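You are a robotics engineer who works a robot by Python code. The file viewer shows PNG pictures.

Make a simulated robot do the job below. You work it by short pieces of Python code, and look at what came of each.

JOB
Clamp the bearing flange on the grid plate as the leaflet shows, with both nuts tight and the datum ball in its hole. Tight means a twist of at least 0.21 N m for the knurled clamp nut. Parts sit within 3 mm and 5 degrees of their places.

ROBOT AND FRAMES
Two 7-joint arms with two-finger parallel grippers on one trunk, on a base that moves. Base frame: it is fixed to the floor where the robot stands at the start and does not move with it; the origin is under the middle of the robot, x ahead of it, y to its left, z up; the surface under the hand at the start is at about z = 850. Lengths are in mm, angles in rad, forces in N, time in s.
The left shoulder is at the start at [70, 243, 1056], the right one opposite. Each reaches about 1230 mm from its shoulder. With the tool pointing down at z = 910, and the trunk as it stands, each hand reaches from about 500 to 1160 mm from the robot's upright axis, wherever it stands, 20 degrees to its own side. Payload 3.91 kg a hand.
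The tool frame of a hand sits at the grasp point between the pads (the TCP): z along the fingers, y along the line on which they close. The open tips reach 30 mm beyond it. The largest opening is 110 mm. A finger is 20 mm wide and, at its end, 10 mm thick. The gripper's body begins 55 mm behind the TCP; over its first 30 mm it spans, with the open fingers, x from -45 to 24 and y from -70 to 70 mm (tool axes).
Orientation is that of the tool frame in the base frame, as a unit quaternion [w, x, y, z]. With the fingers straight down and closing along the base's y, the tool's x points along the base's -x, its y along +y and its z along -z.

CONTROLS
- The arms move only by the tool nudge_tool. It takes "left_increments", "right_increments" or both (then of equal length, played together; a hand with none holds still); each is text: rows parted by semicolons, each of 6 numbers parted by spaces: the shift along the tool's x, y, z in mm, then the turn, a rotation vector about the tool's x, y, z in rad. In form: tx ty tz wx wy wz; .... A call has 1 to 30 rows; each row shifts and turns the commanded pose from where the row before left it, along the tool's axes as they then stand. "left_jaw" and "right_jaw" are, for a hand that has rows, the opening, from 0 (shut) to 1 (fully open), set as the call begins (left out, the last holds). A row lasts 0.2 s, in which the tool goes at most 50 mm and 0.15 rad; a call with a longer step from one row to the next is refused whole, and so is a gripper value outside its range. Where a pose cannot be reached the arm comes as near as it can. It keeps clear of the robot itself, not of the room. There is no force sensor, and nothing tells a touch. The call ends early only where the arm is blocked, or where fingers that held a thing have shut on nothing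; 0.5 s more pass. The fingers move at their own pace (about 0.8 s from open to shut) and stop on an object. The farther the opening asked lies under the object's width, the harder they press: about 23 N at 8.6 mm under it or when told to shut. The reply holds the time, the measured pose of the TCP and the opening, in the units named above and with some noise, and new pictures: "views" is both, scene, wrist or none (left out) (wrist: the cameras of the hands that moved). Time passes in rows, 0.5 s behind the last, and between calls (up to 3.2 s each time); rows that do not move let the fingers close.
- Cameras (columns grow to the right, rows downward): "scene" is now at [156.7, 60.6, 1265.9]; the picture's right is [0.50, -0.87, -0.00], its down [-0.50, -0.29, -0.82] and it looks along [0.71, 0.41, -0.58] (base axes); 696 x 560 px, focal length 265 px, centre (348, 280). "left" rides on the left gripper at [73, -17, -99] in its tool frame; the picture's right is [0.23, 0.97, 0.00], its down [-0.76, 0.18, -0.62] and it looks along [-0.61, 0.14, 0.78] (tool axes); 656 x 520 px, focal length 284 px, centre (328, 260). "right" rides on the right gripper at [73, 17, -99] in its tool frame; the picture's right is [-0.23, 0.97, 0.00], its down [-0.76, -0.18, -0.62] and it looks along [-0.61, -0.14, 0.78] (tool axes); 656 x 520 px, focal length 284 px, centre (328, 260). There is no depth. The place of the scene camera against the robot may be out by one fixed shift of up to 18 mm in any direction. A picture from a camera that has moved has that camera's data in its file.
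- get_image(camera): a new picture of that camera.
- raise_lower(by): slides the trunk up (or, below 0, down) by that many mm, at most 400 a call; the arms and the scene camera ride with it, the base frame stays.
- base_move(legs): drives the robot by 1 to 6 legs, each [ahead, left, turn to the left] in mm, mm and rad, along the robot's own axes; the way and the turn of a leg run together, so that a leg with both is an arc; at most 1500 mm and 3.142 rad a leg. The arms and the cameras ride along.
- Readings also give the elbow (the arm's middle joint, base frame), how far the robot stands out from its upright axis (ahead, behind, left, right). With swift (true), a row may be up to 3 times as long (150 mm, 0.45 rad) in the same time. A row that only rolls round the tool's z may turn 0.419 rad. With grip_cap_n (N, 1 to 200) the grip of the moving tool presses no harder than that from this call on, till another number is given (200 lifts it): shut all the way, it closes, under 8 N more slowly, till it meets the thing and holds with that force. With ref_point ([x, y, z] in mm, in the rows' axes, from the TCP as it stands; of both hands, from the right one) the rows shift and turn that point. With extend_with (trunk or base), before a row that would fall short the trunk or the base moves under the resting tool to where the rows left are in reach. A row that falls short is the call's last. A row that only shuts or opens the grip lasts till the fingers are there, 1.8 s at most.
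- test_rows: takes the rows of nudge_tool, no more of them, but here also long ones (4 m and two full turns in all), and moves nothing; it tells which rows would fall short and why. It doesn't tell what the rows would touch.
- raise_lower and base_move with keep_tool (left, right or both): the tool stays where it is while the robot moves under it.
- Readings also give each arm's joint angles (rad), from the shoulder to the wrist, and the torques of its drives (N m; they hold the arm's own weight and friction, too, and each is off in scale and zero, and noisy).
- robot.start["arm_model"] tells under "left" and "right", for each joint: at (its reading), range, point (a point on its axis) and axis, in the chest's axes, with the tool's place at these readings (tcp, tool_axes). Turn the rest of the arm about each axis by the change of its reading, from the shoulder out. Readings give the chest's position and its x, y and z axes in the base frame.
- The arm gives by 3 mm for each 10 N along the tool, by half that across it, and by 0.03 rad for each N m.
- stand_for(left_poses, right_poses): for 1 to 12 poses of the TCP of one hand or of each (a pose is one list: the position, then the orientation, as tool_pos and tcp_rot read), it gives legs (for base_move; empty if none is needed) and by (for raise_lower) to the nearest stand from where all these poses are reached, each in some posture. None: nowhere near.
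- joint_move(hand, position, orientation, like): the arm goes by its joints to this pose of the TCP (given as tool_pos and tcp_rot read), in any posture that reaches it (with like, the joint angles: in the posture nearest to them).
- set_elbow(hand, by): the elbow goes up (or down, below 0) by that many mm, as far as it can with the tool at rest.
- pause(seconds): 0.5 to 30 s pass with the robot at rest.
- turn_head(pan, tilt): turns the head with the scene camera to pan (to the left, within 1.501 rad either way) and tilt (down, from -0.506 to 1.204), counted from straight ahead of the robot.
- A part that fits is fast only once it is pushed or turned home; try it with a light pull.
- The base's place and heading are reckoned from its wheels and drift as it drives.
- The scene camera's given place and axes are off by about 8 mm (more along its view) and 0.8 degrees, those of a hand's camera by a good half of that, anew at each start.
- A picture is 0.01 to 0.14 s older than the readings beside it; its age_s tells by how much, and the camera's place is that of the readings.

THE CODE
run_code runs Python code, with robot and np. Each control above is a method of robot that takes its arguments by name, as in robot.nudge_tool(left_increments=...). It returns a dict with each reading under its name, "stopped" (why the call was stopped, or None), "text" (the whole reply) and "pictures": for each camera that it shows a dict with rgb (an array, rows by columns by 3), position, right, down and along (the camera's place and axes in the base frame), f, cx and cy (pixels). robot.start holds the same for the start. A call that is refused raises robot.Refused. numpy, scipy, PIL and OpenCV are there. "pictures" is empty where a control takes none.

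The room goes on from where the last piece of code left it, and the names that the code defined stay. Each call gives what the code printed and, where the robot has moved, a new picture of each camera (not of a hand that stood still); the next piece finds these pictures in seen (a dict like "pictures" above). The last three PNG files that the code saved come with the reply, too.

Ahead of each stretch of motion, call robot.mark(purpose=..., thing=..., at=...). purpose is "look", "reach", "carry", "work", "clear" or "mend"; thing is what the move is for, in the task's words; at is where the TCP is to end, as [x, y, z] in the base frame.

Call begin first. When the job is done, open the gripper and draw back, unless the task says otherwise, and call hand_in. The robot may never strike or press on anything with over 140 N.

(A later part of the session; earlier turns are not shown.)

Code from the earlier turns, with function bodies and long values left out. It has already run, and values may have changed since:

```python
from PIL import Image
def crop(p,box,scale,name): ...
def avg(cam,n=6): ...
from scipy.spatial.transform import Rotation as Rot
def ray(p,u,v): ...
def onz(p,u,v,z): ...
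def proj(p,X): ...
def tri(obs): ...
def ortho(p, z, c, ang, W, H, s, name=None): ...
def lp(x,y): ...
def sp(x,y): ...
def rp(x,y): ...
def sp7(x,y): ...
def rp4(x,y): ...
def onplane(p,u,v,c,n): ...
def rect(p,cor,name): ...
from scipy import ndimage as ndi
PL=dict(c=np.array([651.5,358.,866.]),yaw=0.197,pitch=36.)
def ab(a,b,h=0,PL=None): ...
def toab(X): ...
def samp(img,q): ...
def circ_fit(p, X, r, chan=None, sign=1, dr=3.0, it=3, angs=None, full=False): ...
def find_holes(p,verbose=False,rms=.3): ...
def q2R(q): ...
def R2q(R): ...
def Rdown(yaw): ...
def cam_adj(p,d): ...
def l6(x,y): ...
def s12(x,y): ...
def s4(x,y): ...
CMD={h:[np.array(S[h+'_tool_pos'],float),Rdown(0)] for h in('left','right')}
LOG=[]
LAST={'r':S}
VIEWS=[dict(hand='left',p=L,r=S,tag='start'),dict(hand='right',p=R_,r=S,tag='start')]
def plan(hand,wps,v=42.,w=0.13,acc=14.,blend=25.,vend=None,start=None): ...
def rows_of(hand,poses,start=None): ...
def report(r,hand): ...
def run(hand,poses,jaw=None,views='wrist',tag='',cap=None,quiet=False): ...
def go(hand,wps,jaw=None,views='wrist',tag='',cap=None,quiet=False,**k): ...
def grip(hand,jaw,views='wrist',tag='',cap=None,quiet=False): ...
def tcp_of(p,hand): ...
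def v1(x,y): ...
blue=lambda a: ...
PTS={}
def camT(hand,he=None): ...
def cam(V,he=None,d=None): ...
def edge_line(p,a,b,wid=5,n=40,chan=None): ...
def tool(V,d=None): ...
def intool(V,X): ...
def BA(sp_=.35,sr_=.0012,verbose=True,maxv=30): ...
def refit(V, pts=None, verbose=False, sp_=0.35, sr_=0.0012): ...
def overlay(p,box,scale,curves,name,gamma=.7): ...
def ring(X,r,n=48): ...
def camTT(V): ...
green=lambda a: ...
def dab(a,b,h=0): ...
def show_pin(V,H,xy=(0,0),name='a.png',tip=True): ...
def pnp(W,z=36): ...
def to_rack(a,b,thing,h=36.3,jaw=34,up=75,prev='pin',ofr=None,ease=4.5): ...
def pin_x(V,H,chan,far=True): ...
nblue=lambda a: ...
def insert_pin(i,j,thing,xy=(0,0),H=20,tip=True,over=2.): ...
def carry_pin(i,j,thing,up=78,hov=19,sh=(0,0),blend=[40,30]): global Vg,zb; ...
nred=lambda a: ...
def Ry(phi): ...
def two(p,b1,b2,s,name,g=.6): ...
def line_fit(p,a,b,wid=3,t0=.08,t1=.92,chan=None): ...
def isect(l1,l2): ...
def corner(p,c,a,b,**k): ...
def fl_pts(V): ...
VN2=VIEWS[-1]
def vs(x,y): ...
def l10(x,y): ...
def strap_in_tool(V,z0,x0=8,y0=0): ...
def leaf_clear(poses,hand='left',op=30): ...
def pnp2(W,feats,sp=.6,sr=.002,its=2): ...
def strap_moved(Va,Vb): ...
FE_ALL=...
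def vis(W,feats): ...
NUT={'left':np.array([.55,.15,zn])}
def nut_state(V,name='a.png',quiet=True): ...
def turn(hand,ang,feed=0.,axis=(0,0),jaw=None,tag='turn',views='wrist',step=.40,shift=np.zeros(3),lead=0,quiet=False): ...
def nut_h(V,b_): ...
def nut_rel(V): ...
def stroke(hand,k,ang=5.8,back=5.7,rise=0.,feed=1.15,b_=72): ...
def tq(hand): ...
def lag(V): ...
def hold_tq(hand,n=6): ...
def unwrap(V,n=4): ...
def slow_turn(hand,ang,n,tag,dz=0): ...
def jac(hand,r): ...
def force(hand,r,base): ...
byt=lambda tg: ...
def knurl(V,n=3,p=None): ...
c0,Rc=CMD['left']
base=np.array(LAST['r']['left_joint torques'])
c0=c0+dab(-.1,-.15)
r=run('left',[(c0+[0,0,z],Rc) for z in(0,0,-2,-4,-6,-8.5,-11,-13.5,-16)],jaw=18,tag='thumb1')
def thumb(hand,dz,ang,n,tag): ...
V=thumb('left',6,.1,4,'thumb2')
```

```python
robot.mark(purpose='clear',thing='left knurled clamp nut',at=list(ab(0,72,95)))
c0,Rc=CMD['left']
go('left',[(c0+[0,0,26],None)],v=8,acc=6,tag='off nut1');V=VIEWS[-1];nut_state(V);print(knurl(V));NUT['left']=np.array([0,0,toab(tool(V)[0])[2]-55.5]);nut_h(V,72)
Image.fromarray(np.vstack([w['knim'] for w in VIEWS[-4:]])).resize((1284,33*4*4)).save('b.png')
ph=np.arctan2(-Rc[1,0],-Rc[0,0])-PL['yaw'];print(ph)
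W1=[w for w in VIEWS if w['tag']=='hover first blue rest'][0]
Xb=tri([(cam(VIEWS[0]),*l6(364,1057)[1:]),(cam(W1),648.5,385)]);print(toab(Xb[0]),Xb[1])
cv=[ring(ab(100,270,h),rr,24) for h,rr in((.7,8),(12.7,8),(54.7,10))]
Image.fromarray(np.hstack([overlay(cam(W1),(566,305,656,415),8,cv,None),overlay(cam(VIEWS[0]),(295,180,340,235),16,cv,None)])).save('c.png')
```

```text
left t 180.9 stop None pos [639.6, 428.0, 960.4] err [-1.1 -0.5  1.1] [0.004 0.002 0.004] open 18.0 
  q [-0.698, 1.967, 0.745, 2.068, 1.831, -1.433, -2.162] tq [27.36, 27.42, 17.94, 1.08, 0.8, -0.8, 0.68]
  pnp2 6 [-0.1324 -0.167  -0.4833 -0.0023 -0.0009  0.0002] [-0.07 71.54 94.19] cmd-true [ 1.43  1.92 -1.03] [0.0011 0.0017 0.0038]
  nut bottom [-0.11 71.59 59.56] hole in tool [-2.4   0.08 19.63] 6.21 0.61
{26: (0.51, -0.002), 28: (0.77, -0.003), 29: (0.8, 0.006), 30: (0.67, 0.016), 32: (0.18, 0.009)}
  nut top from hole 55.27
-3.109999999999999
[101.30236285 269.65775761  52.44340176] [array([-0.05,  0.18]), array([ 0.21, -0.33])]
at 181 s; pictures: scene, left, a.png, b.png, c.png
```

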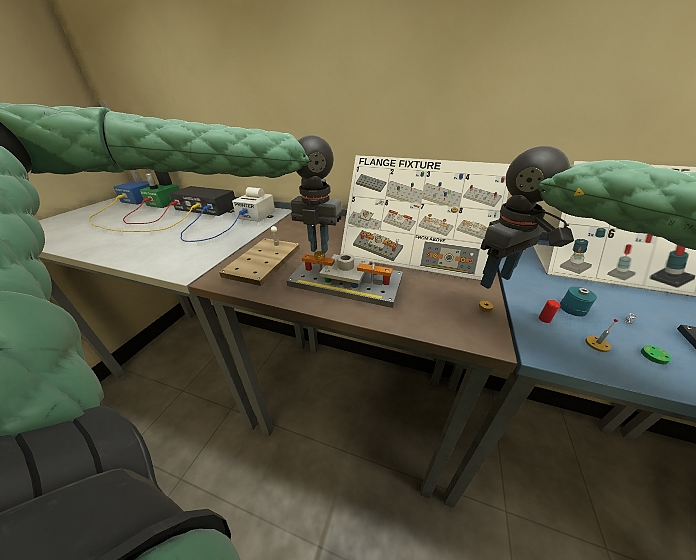

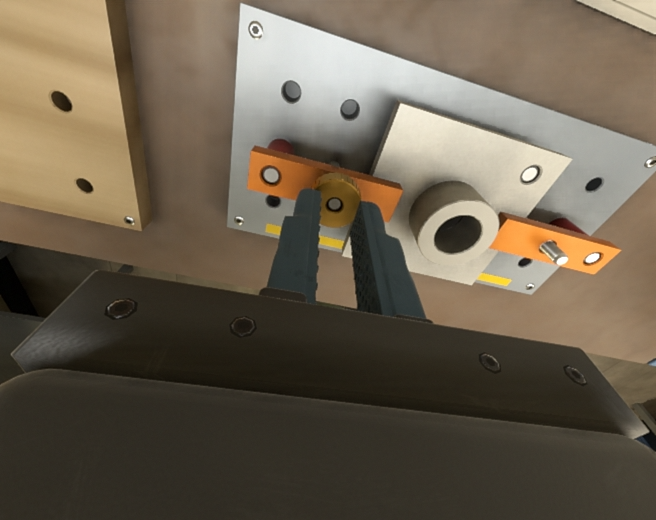

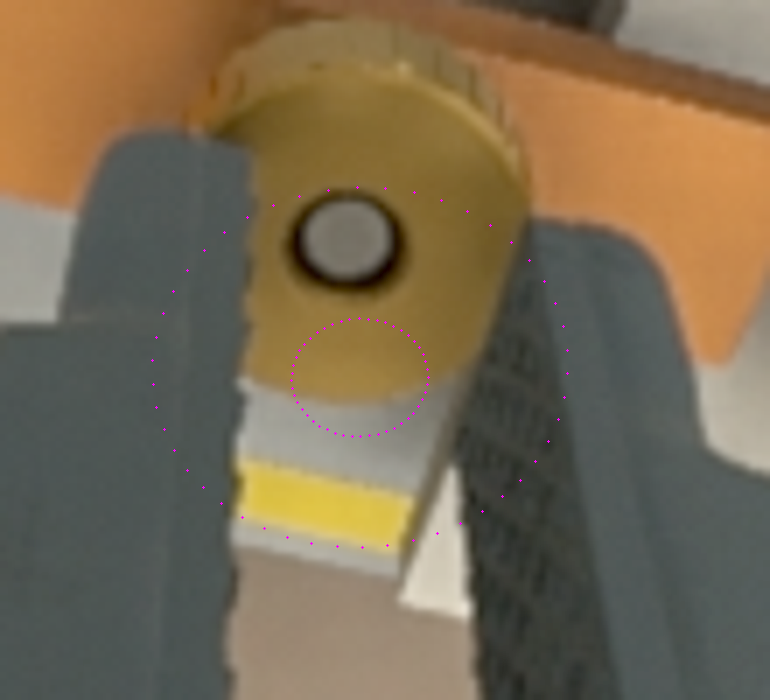

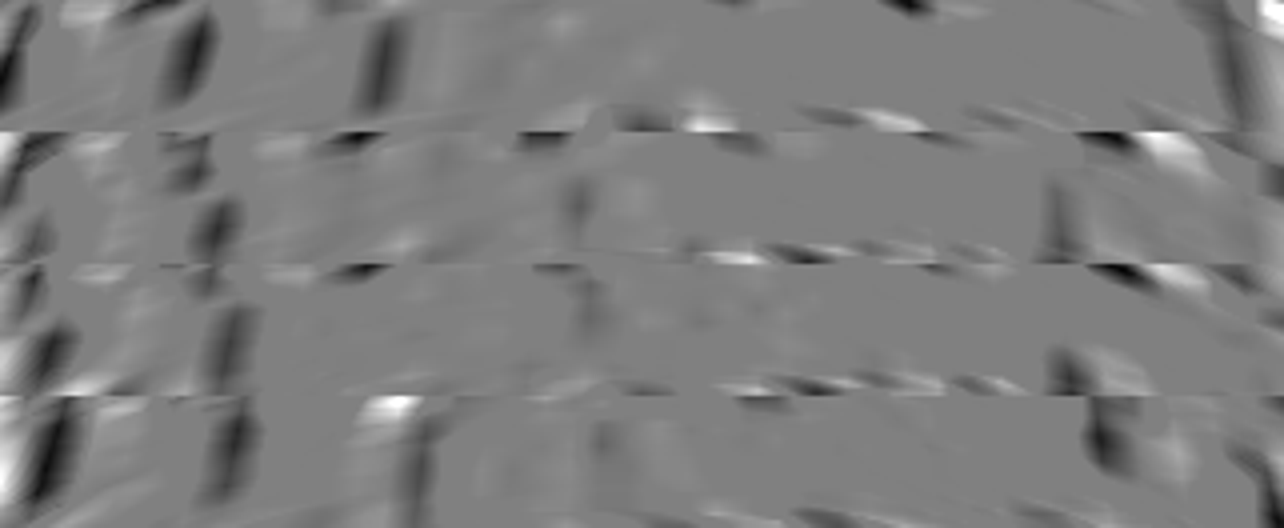

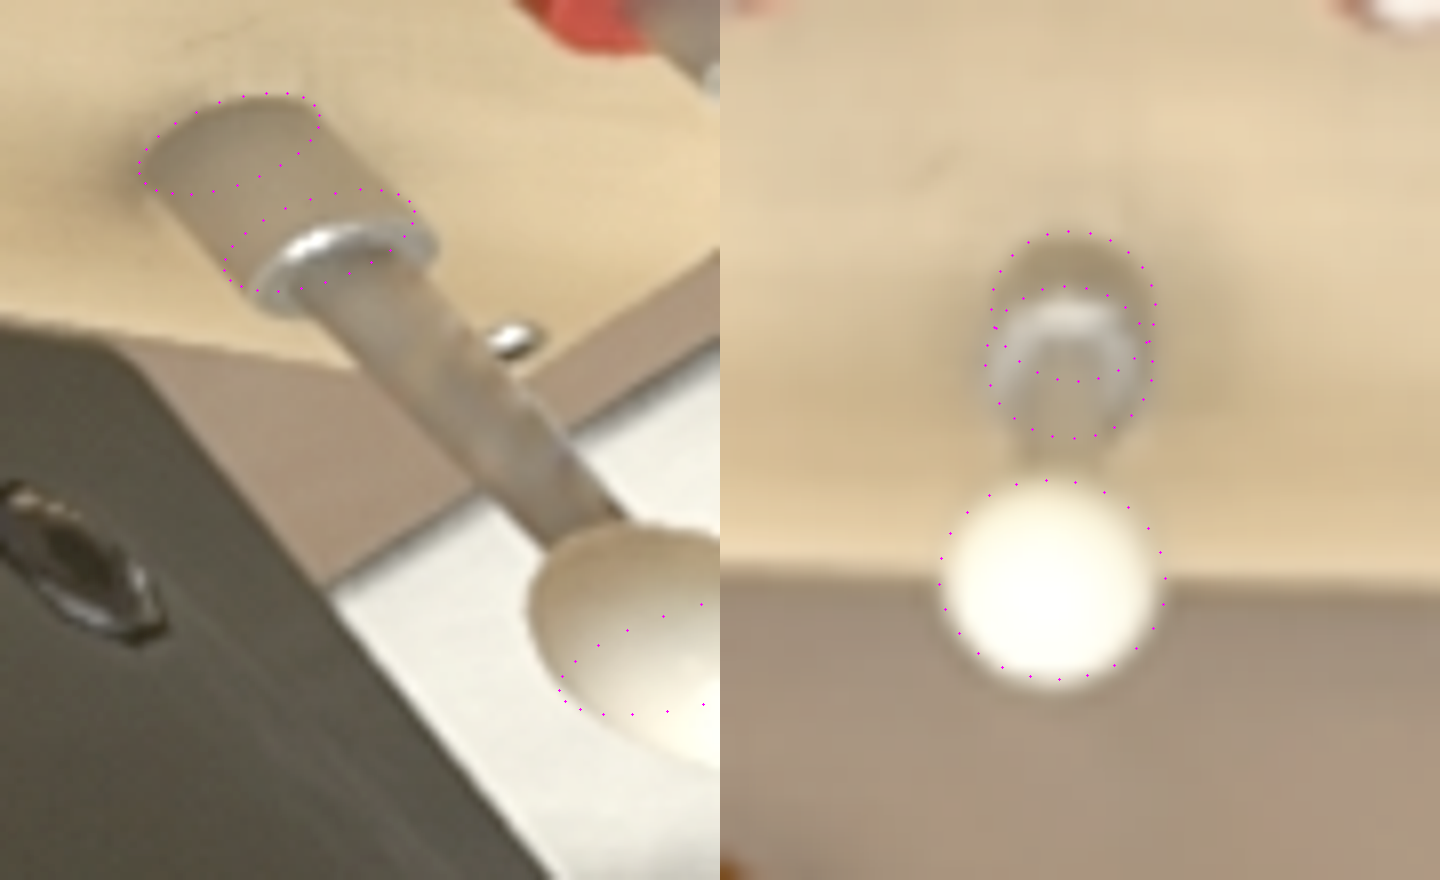

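```python
c0,Rc=CMD['left'];OFB=np.array([2.6,1.6,-1.5]);RB=Ry(-np.pi/2)
robot.mark(purpose='reach',thing='datum ball',at=list(ab(100,270,125)))
pp=plan('left',[(c0+[0,0,30],Ry(-3.0)),(ab(100,270,125)+OFB,RB)],blend=25)
cl=leaf_clear(pp,op=34);print(cl,robot.test_rows(left_increments=rows_of('left',pp))['text']);assert cl.min()>20
run('left',pp,jaw=34,tag='above ball');VB0=VIEWS[-1]
f=circ_fit(cam(VN2),np.r_[PTS['nut2'][:2],ab(0,0,-2)[2]],4.3,it=5,dr=2.5);print(toab(f['X']),f['r'],toab(PTS['nut2']))
tn=np.mean([l['r']['right_tool_pos'] for l in LOG[-3:]]+[LOG[-6]['r']['right_tool_pos']],0);print(CMD['right'][0]-tool(VN2)[0],CMD['right'][0]-np.array(LAST['r']['right_tool_pos']))
OF2=np.array([2.6,2.,-1.5]);RN=CMD['right'][1];tg=f['X']+[0,0,19.8]
robot.mark(purpose='reach',thing='right knurled clamp nut',at=list(tg))
go('right',[(tg+OF2+[0,0,35],None),(tg+OF2,None)],jaw=40,acc=10,tag='at nut2');V=VIEWS[-1]
Xn2=f['X'];X=intool(V,Xn2);print(X)
f=circ_fit(camTT(V),X,4.5,it=5,dr=2.5);print(f['X'],f['r'],f['rms'])
overlay(camTT(V),(260,160,400,290),7,[ring(f['X'],4.6),ring(f['X'],14),ring(f['X']+[0,0,9],14)],'a.png');
```

```text
[ 96. 101. 101.  97.  99.  89.  85.  90. 105.  95. 109. 132. 147. 156. 159.] every row is in reach
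left t 184.4 stop None pos [699.2, 640.8, 991.5] err [-1.1 -1.8  1.8] [ 0.001  0.002 -0.003] open 34.2 
  q [-0.607, 1.881, 0.641, 1.693, 1.815, -1.543, -1.072] tq [28.41, 37.08, 18.86, 2.13, 0.71, -0.99, 0.53]
[  -5.76042448 -342.88821649   -2.        ] 4.395230923939736 [  -6.06941674 -342.71292986   -2.21987935]
[ 1.92904264  2.89979211 -2.62217781] [ 2.38949541  2.08101074 -2.25340138]
right t 185.8 stop None pos [716.6, 18.5, 883.3] err [-2.4 -2.9  0.8] [-0.001  0.002 -0.004] open 39.8 
  q [1.588, 0.49, -1.546, 1.847, -1.553, 1.592, -2.834] tq [49.71, -3.11, 24.63, 3.16, 0.42, -0.37, -0.33]
[-0.16348384  0.48801345 19.51127453]
[-0.3674562   0.96968437 19.51127453] 4.399166496586696 0.19602197678550795
at 186 s; pictures: scene, right, left, a.png
```

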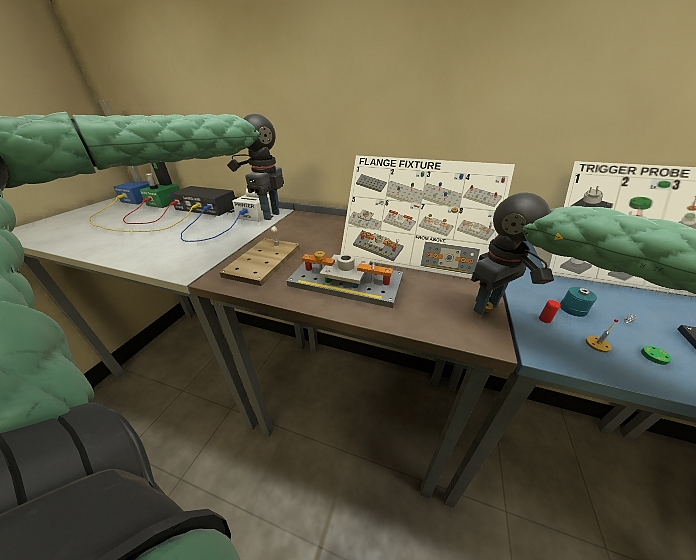

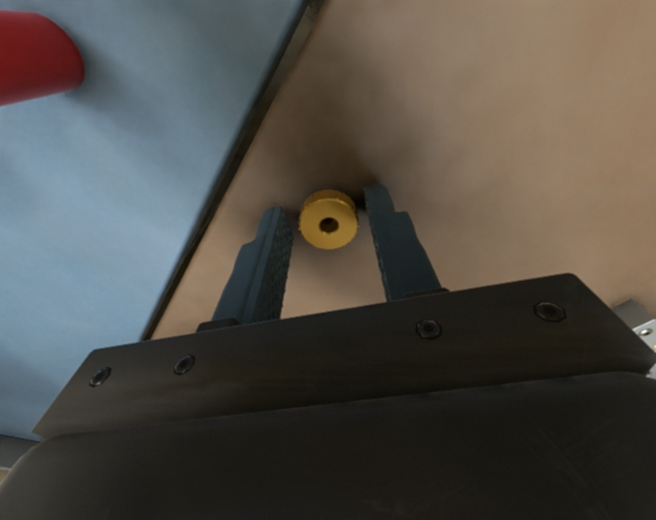

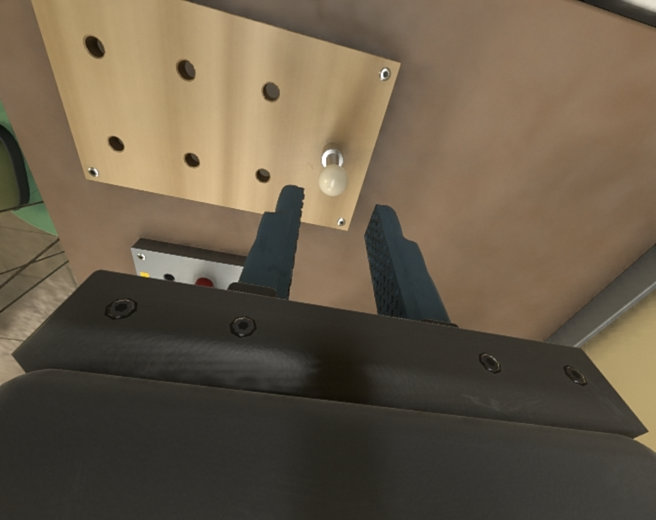

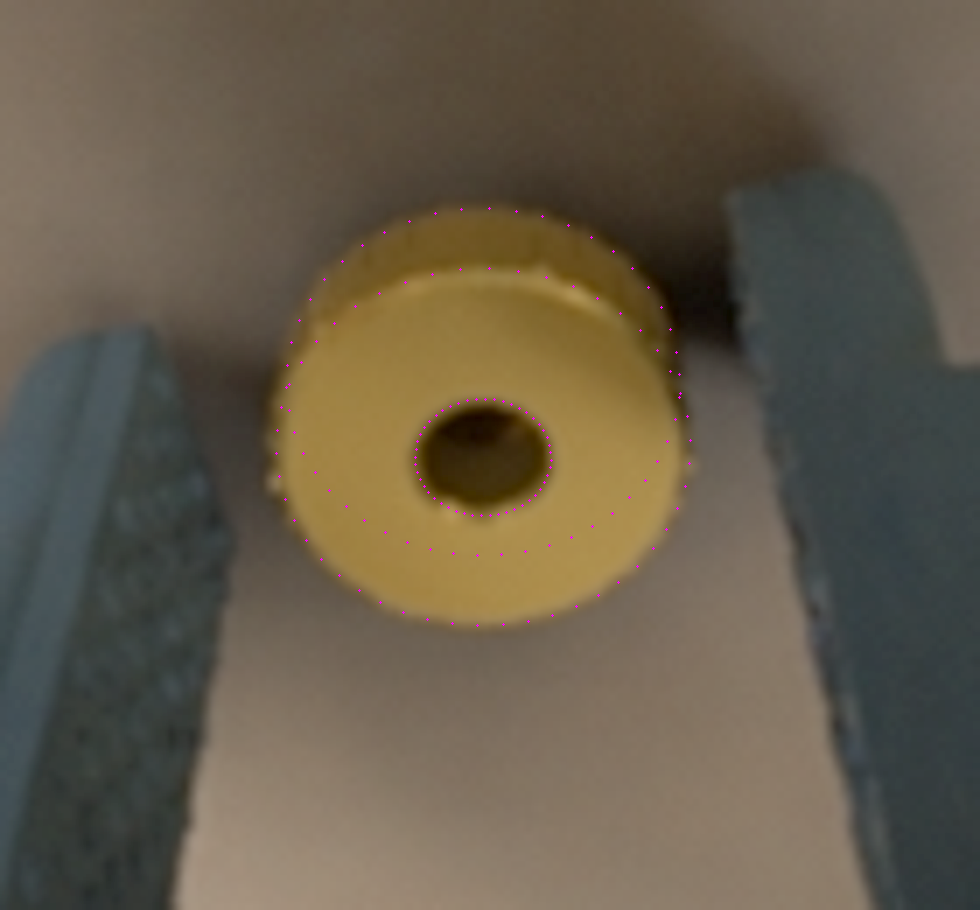

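```python
c0=CMD['right'][0]+RN@[-.3,.8,0];zn=19.5
run('right',[(c0,RN)]*2,jaw=0,tag='grip nut2');Vg=VIEWS[-1];assert 25<Vg['r']['right_opening']<30
f=circ_fit(camTT(Vg),[0,0,zn],4.6,it=5,dr=2.5);print(f['X'],f['r'],f['rms'],intool(Vg,Xn2))
robot.mark(purpose='carry',thing='right knurled clamp nut',at=list(ab(0,-72,80)))
RT=Ry(1.0);OFQ=np.array([2.8,1.6,-.8])
pp=plan('right',[(c0+[0,0,100],RN),(ab(0,-72,120)+OFQ,RT),(ab(0,-72,55+6+15+zn)+OFQ,RT)],blend=[60,18])
cl=leaf_clear(pp,'right');print(cl,robot.test_rows(right_increments=rows_of('right',pp))['text']);assert cl.min()>15
r=run('right',pp,tag='hover nut2');V=VIEWS[-1];print([l for l in r['text'].split('\n') if 'allow' in l])
f=circ_fit(camTT(V),[0,0,zn],4.6,it=5,dr=2.5);print(f['X'],f['r'],f['rms']);NUT['right']=f['X'].copy()
pnp2(V,vis(V,FE_ALL),its=3);b=nut_state(V)
```

```text
right t 186.6 stop None pos [715.9, 19.4, 884.4] err [-2.5 -2.6  1.9] [-0.001  0.002 -0.004] open 26.9 
  q [1.59, 0.49, -1.546, 1.847, -1.553, 1.593, -2.833] tq [49.2, -2.68, 24.57, 3.02, 0.62, -0.22, -0.29]
[ 0.33282184  0.01067515 19.5       ] 4.361665950051517 0.16677067802716508 [-0.51349919 -0.53093416 20.70694589]
[ 76.  86. 103. 115. 117. 116. 115. 114. 114. 112. 104. 101.] every row is in reach
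right t 189.5 stop None pos [670.4, 284.0, 961.7] err [-0.3 -3.6  0.8] [-0.006  0.001  0.   ] open 26.9 
  q [1.684, 0.019, -1.499, 1.552, -1.464, 1.646, -2.803] tq [49.8, 0.59, 24.19, 2.95, 0.53, -0.14, -0.24]
["right joints allow a turn about the tool's z of: [5.934, -0.175]"]
[ 0.19532724  0.00419599 19.5       ] 4.568627690680575 0.19788468158130504
    [ -36. -108.    0.] [-0.14  0.03] 5.02 0.12
    [-36. -72.   0.] [-0.05 -0.19] 5.42 0.06
    [-36.  72.   0.] [-1.23 -0.61] 5.01 0.94
    [-36. 108.   0.] [-0.23 -0.72] 4.66 0.26
    [  36. -108.    0.] [0.01 0.15] 5.53 0.1
    [ 36. -72.   0.] [-0.2 -0.4] 4.95 0.73
    [36. 72.  0.] [ 0.77 -0.38] 5.88 1.11
    [ 36. 108.   0.] [-0.89 -1.64] 5.36 0.94
    [-36.  36.  29.] [0.28 0.2 ] 3.79 0.27
    [ 36. -36.  29.] [0.26 0.22] 3.92 0.12
  pnp2 6 [-0.7168  0.192   0.4215  0.0047  0.0013  0.0017] [  1.09 -72.96  96.16] cmd-true [ 1.54  2.33 -1.46] [-0.0012  0.003   0.0015]
  pnp2 6 [-0.7168  0.192   0.4215  0.0047  0.0013  0.0017] [  1.09 -72.96  96.16] cmd-true [ 1.54  2.33 -1.46] [-0.0012  0.003   0.0015]
  nut bottom [  0.87 -73.15  61.66] hole in tool [ 0.19  0.   19.5 ] 4.57 0.22
at 189 s; pictures: scene, right, a.png
```

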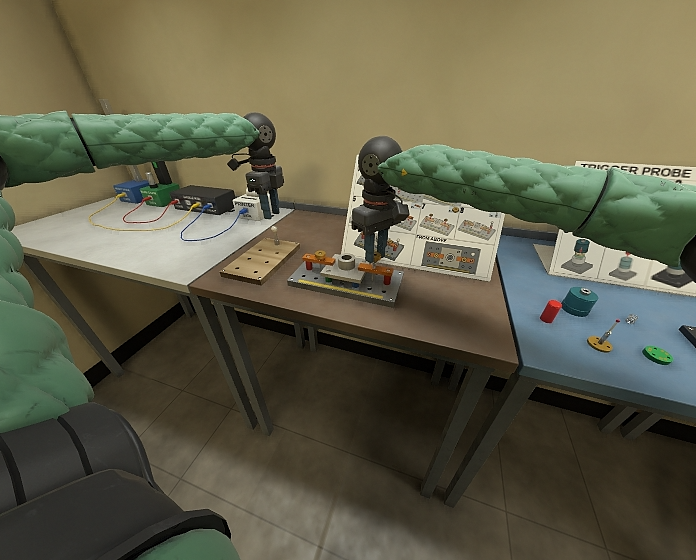

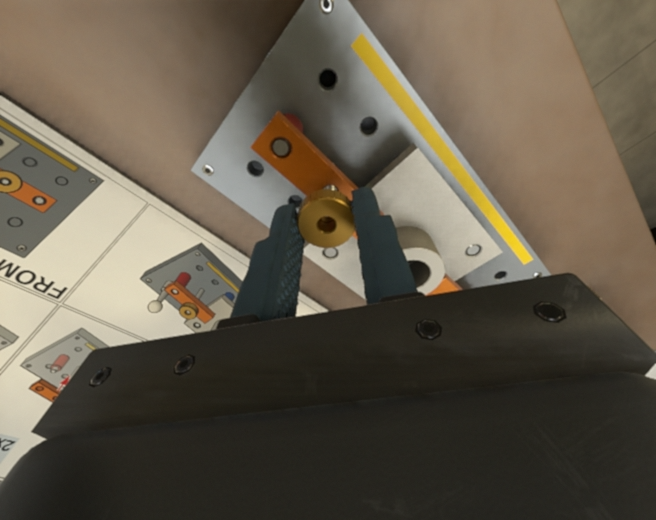

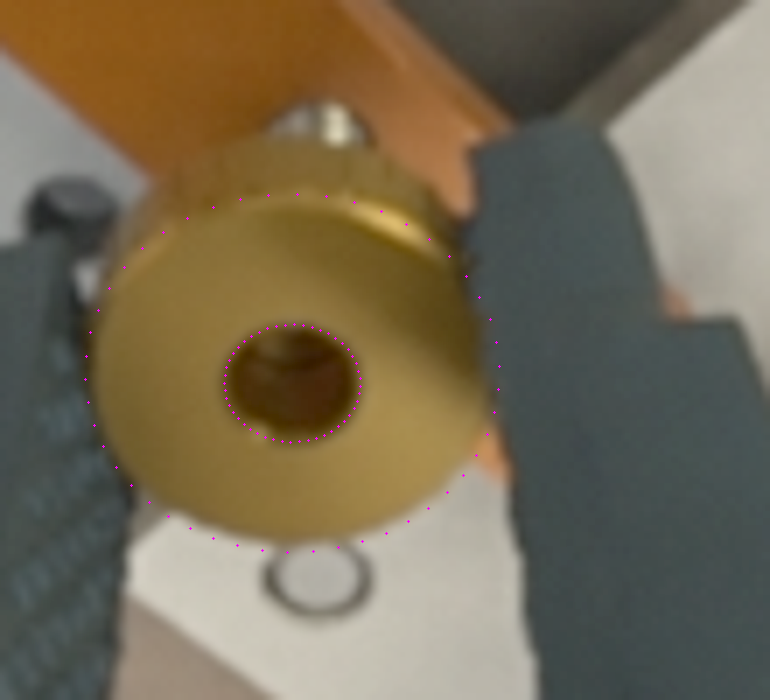

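```python
NUT['right']=np.array([0,0,20.1])
FE_ALL_L=FE_ALL;FE_ALL=[F_ for F_ in FE_ALL_L if toab(F_[0])[1]<50]
c0=CMD['right'][0].copy();e=(-.95,.95)
run('right',[(c0+dab(e[0],e[1],z),RT) for z in(-1,-3,-5.5,-8,-10,-11.5)],tag='on stud nut2');b=nut_state(VIEWS[-1],'b.png')
assert b[2]<51.5
c0=CMD['right'][0].copy();e=np.clip((np.array([0,-72])-b[:2])*.6,-.5,.5);dz=b[2]-43.3
run('right',[(c0+dab(e[0],e[1],-dz*k),RT) for k in(.35,.7,1)],tag='thread nut2');b=nut_state(VIEWS[-1],'c.png');nut_h(VIEWS[-1],-72)
assert b[2]<47
robot.mark(purpose='work',thing='right knurled clamp nut: screw down',at=list(ab(0,-72,75)))
turn('right',5.7,feed=1.8,tag='turn1 nut2');b=nut_state(VIEWS[-1]);nut_h(VIEWS[-1],-72)
```

```text
right t 191.0 stop None pos [666.8, 287.4, 951.5] err [-2.8 -0.9  2.1] [-0.001 -0.006  0.   ] open 26.9 
  q [1.674, 0.021, -1.51, 1.564, -1.482, 1.63, -2.794] tq [49.28, -0.2, 24.18, 3.11, 0.91, -0.17, -0.14]
  pnp2 5 [-0.0607 -0.6116 -0.883  -0.0001  0.0009  0.0006] [ -0.82 -71.36  84.51] cmd-true [ 2.61  1.87 -1.31] [-0.002  -0.0042  0.0011]
  nut bottom [ -0.69 -71.46  49.41] hole in tool [-0.16  0.04 20.1 ] 4.34 0.17
right t 191.8 stop None pos [667.7, 286.6, 947.5] err [-2.4 -1.5  4.2] [ 0.    -0.007  0.   ] open 26.9 
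  q [1.67, 0.023, -1.513, 1.564, -1.485, 1.627, -2.796] tq [43.9, -1.4, 19.1, 4.72, 1.06, -0.19, -0.17]
  pnp2 5 [-0.2231 -0.1146 -0.3828  0.0009  0.0013  0.0011] [ -0.33 -71.93  81.26] cmd-true [ 2.48  2.1  -4.18] [ 0.0002 -0.0047  0.0008]
  nut bottom [ -0.16 -71.95  46.16] hole in tool [-0.09  0.1  20.1 ] 4.4 0.18
  nut top from hole 61.05
right t 195.4 stop None pos [668.4, 286.5, 946.5] err [-1.7 -1.6  5. ] [ 0.004 -0.001  0.002] open 26.8 
  q [1.946, -0.005, -1.826, 1.562, -1.189, 1.326, 2.831] tq [44.18, 3.55, 18.07, -2.36, 0.24, -0.21, -0.21]
  pnp2 4 [-0.3631 -0.4977 -0.7663 -0.0002  0.0005 -0.0001] [ -0.11 -72.13  79.56] cmd-true [ 2.23  2.25 -4.27] [0.0039 0.0002 0.0002]
  nut bottom [ -0.09 -72.    44.46] hole in tool [-0.48 -0.01 20.1 ] 4.62 0.15
  nut top from hole 60.1
at 195 s; pictures: scene, right, b.png, c.png, a.png
```

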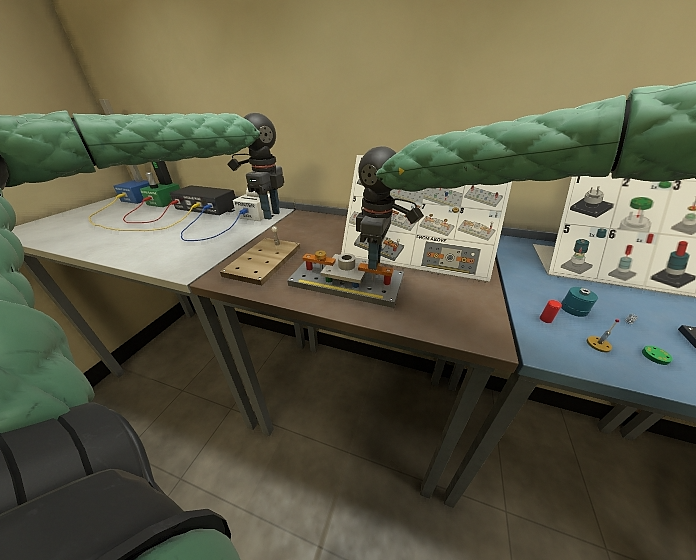

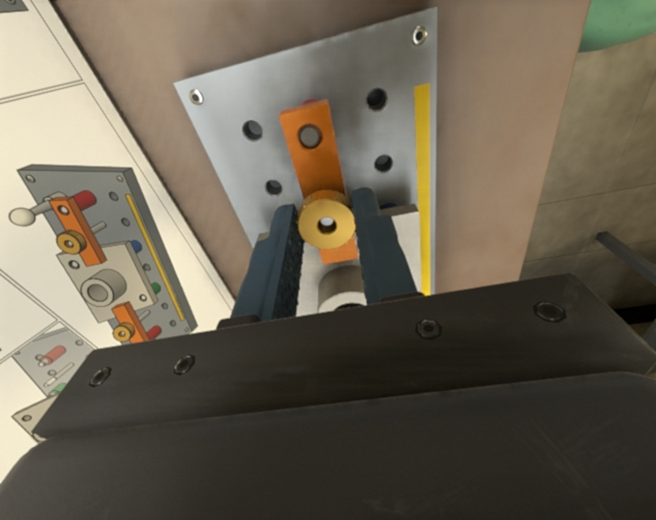

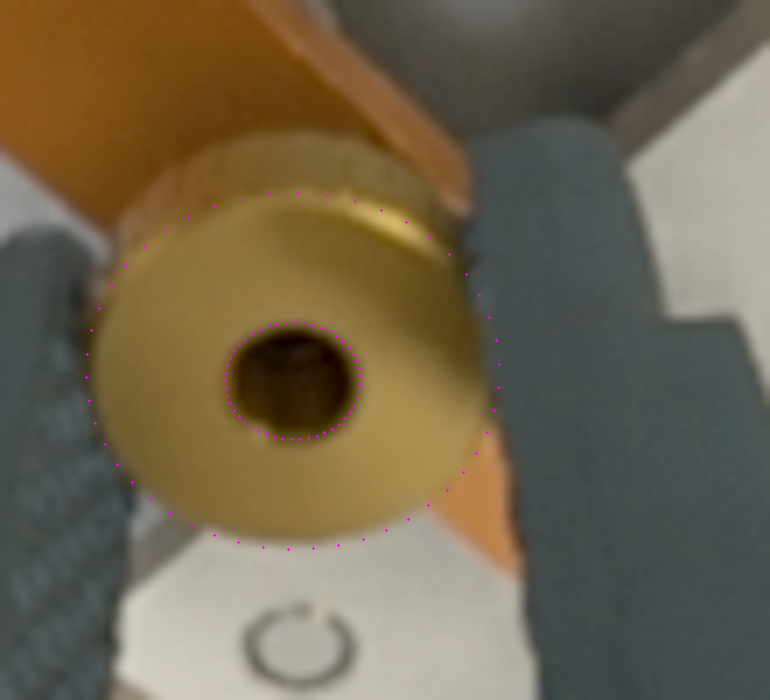

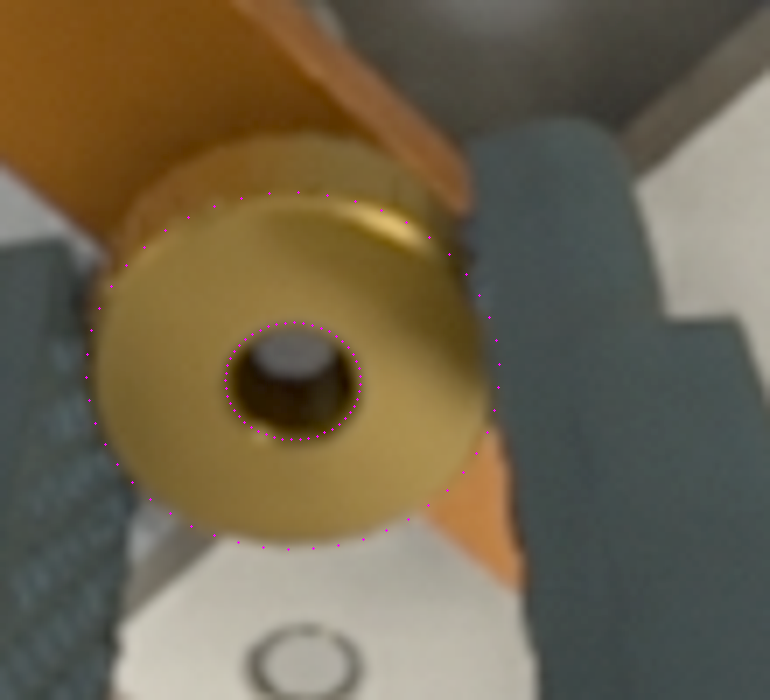

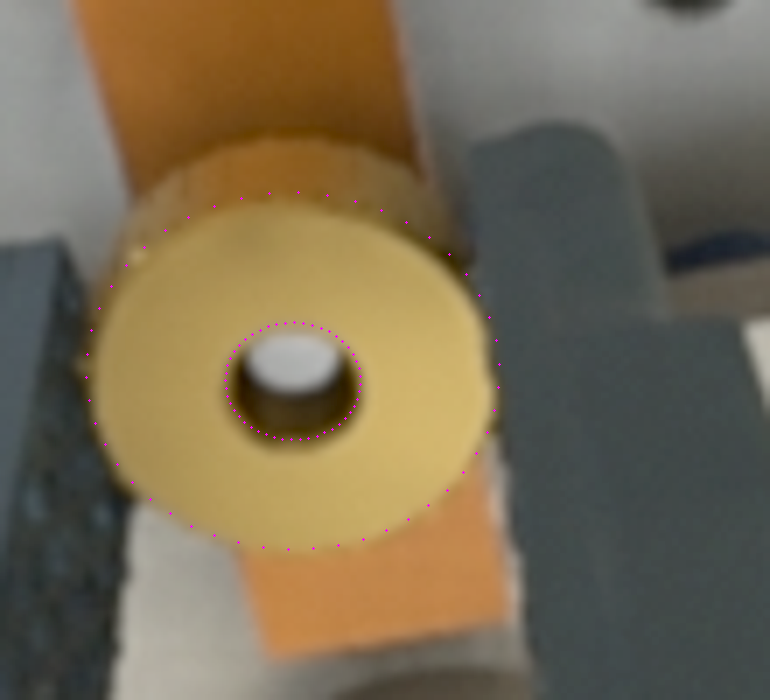

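```python
stroke('right',2,ang=5.7,back=5.7,rise=3.0,b_=-72)
assert nut_h(VIEWS[-1],-72)<59.6
stroke('right',3,ang=5.7,back=5.7,b_=-72)
stroke('right',4,ang=5.7,back=5.7,b_=-72)
```

```text
right t 200.0 stop None pos [669.0, 285.1, 944.4] err [-1.1 -3.  -0.1] [-0.006  0.001  0.007] open 37.0 
  q [1.665, 0.021, -1.511, 1.562, -1.484, 1.632, -2.805] tq [51.49, -0.52, 24.99, 2.37, 0.63, -0.32, -0.16]
  pnp2 4 [-0.2612 -0.0145 -0.8131 -0.0003  0.0005  0.0004] [ -0.1  -72.34  78.01] cmd-true [2.18 2.45 0.27] [-0.005   0.002   0.0066]
  nut bottom [ -0.21 -72.49  42.91] hole in tool [-1.5   0.13 20.1 ] 4.42 0.17
  nut top from hole 59.57
  corr [0.18 0.45] 1.06
right t 204.4 stop None pos [667.6, 286.6, 946.1] err [-2.5 -1.8  2.1] [-0.004 -0.002 -0.001] open 26.9 
  q [1.937, -0.005, -1.815, 1.562, -1.203, 1.342, 2.838] tq [47.04, 2.72, 22.26, -3.23, 0.59, -0.65, -0.15]
  pnp2 4 [-0.1171 -0.5069 -0.8307  0.0002  0.0001  0.001 ] [ -0.13 -71.95  78.43] cmd-true [ 2.34  2.41 -0.56] [-0.0041 -0.0018 -0.0006]
  nut bottom [ -0.09 -72.1   43.33] hole in tool [-0.52 -0.04 20.1 ] 4.77 0.19
  nut top from hole 59.08
  nut top from hole 59.08
right t 208.7 stop None pos [669.9, 285.7, 944.9] err [-0.2 -2.7  0.9] [-0.001  0.004  0.006] open 37.0 
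  q [1.665, 0.021, -1.511, 1.56, -1.484, 1.627, -2.805] tq [51.19, -0.2, 23.19, 2.17, 0.7, -0.13, -0.15]
  pnp2 5 [-1.2792  0.0221 -0.5268  0.001   0.0014  0.0039] [  0.62 -71.89  78.51] cmd-true [ 1.62  2.2  -0.63] [0.0006 0.0047 0.0085]
  nut bottom [  0.46 -71.83  43.41] hole in tool [ 0.12  0.6  20.1 ] 4.47 0.19
  nut top from hole 58.78
  corr [-0.51 -0.15] -0.23
right t 213.4 stop None pos [667.2, 284.5, 943.9] err [-2.6 -3.7  1.2] [ 0.003 -0.003 -0.005] open 26.8 
  q [1.932, 0.0, -1.81, 1.567, -1.211, 1.34, 2.847] tq [49.05, 5.1, 21.76, -1.08, 1.03, 0.16, -0.23]
  pnp2 4 [ 0.1676  0.2075 -0.5918  0.0005 -0.0002  0.0008] [ -0.16 -72.53  77.77] cmd-true [ 1.93  2.81 -1.21] [ 0.0025 -0.0027 -0.004 ]
  nut bottom [ -0.05 -72.46  42.67] hole in tool [-0.45  0.   20.1 ] 4.7 0.15
  nut top from hole 57.58
right t 217.7 stop None pos [666.7, 285.5, 943.0] err [-3.1 -2.7  0.3] [-0.002  0.003  0.004] open 36.9 
  q [1.658, 0.021, -1.508, 1.564, -1.491, 1.63, -2.8] tq [51.09, 1.29, 24.76, 3.28, 0.51, -0.27, -0.24]
  pnp2 5 [ 0.2127 -0.0676 -0.3042  0.001   0.0007  0.0008] [ -0.62 -71.83  76.72] cmd-true [ 2.52  2.21 -0.16] [-0.      0.0039  0.0043]
  nut bottom [ -0.75 -71.8   41.62] hole in tool [-0.81 -0.56 20.1 ] 4.53 0.16
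  nut top from hole 57.52
  corr [ 0.72 -0.19] 0.29
right t 222.0 stop None pos [668.8, 284.0, 940.7] err [-1.5 -4.2 -1.1] [ 0.004 -0.001 -0.004] open 27.0 
  q [1.918, 0.002, -1.801, 1.566, -1.223, 1.346, 2.847] tq [49.72, 7.18, 23.19, -3.64, 0.05, -0.83, -0.33]
  pnp2 4 [-0.8134  0.9257  0.4664  0.0008  0.0005  0.0009] [ -0.12 -72.42  75.39] cmd-true [2.43 2.67 0.23] [ 0.0048 -0.0004 -0.0028]
  nut bottom [ -0.07 -72.26  40.29] hole in tool [-1.09 -0.17 20.1 ] 4.7 0.09
  nut top from hole 56.52
at 222 s; pictures: scene, right, a.png
```

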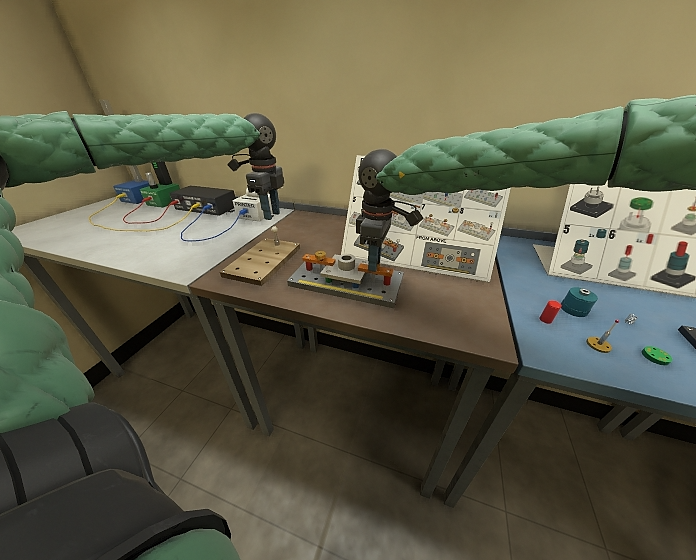

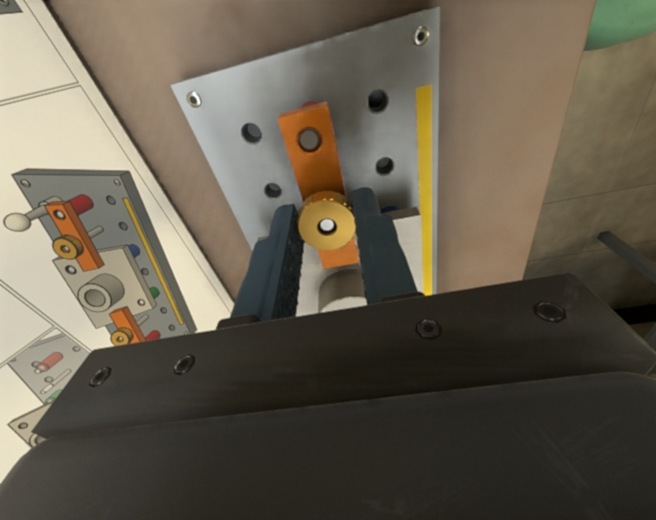

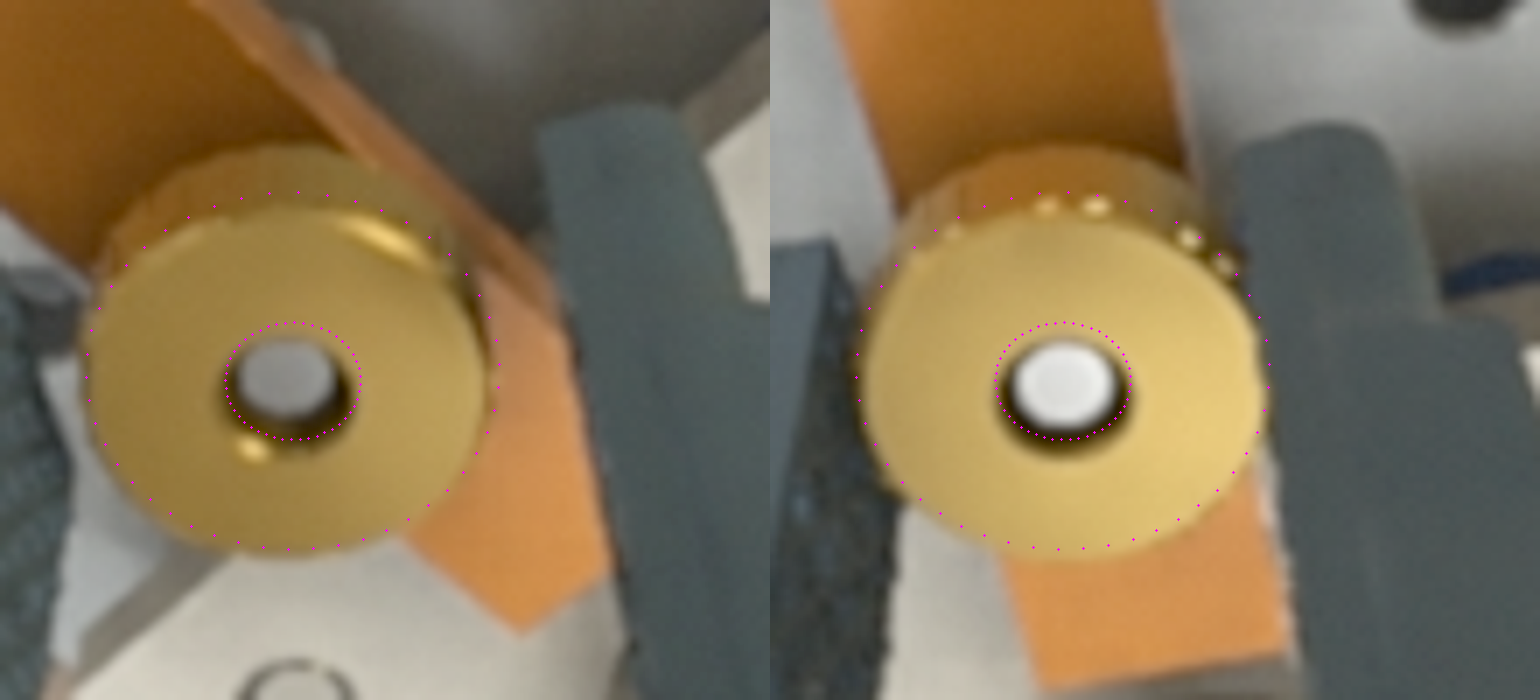

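```python
stroke('right',5,ang=4.3,back=5.7,feed=.5,b_=-72);V1_=VIEWS[-1];print(knurl(V1_,5))
turn('right',.1,tag='step nut2');V=VIEWS[-1];nut_state(V,'b.png');nut_h(V,-72);print(knurl(V,5))
Image.fromarray(np.vstack([w['knim'] for w in VIEWS[-2:]])).resize((1284,33*2*5)).save('c.png')
```

```text
right t 226.3 stop None pos [667.6, 286.8, 941.4] err [-2.7 -1.4 -0.4] [-0.001  0.002  0.004] open 37.2 
  q [1.662, 0.021, -1.515, 1.562, -1.485, 1.623, -2.801] tq [49.63, 0.71, 23.96, 3.11, 0.6, -0.22, -0.28]
  pnp2 5 [ 0.5011 -0.2487 -0.4423  0.0008  0.0007  0.0014] [  0.28 -71.65  75.11] cmd-true [2.19 1.83 0.51] [-0.0006  0.0034  0.0045]
  nut bottom [  0.16 -71.65  40.01] hole in tool [-0.41 -0.01 20.1 ] 4.51 0.13
  nut top from hole 56.35
  corr [-0.19 -0.35] 0.73
right t 230.0 stop None pos [668.2, 286.0, 942.7] err [-2.1 -1.9  0.9] [ 0.002  0.    -0.003] open 27.3 
  q [1.819, 0.021, -1.688, 1.567, -1.33, 1.454, 1.48] tq [50.25, 5.7, 22.88, -2.12, 0.07, 0.51, -0.23]
  pnp2 3 [-0.0427 -0.3819 -0.695  -0.0004  0.0012 -0.0014] [ -0.53 -72.13  75.97] cmd-true [ 2.8   2.19 -0.34] [ 0.0029  0.0012 -0.0039]
  nut bottom [ -0.55 -72.02  40.87] hole in tool [ 0.27  0.08 20.1 ] 4.38 0.17
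  nut top from hole 56.18
{26: (0.6, 0.047), 28: (0.75, 0.068), 29: (0.84, 0.069), 30: (0.81, 0.069), 32: (0.47, 0.072)}
right t 230.7 stop None pos [668.2, 286.1, 942.7] err [-2.1 -1.8  0.9] [0.    0.    0.004] open 27.1 
  q [1.824, 0.017, -1.695, 1.566, -1.323, 1.45, 1.573] tq [50.17, 6.41, 23.78, -1.24, 0.17, -0.06, -0.22]
  pnp2 3 [-1.1483 -0.6917 -1.2006 -0.0005  0.0018 -0.0012] [ -0.59 -71.91  75.92] cmd-true [ 2.91  1.99 -0.28] [-0.0011  0.0011  0.002 ]
  nut bottom [ -0.63 -71.94  40.82] hole in tool [ 0.38  0.09 20.1 ] 4.33 0.16
  nut top from hole 56.13
{26: (0.58, 0.07), 28: (0.6, 0.07), 29: (0.58, 0.069), 30: (0.52, 0.066), 32: (0.27, 0.051)}
at 231 s; pictures: scene, right, a.png, b.png, c.png
```

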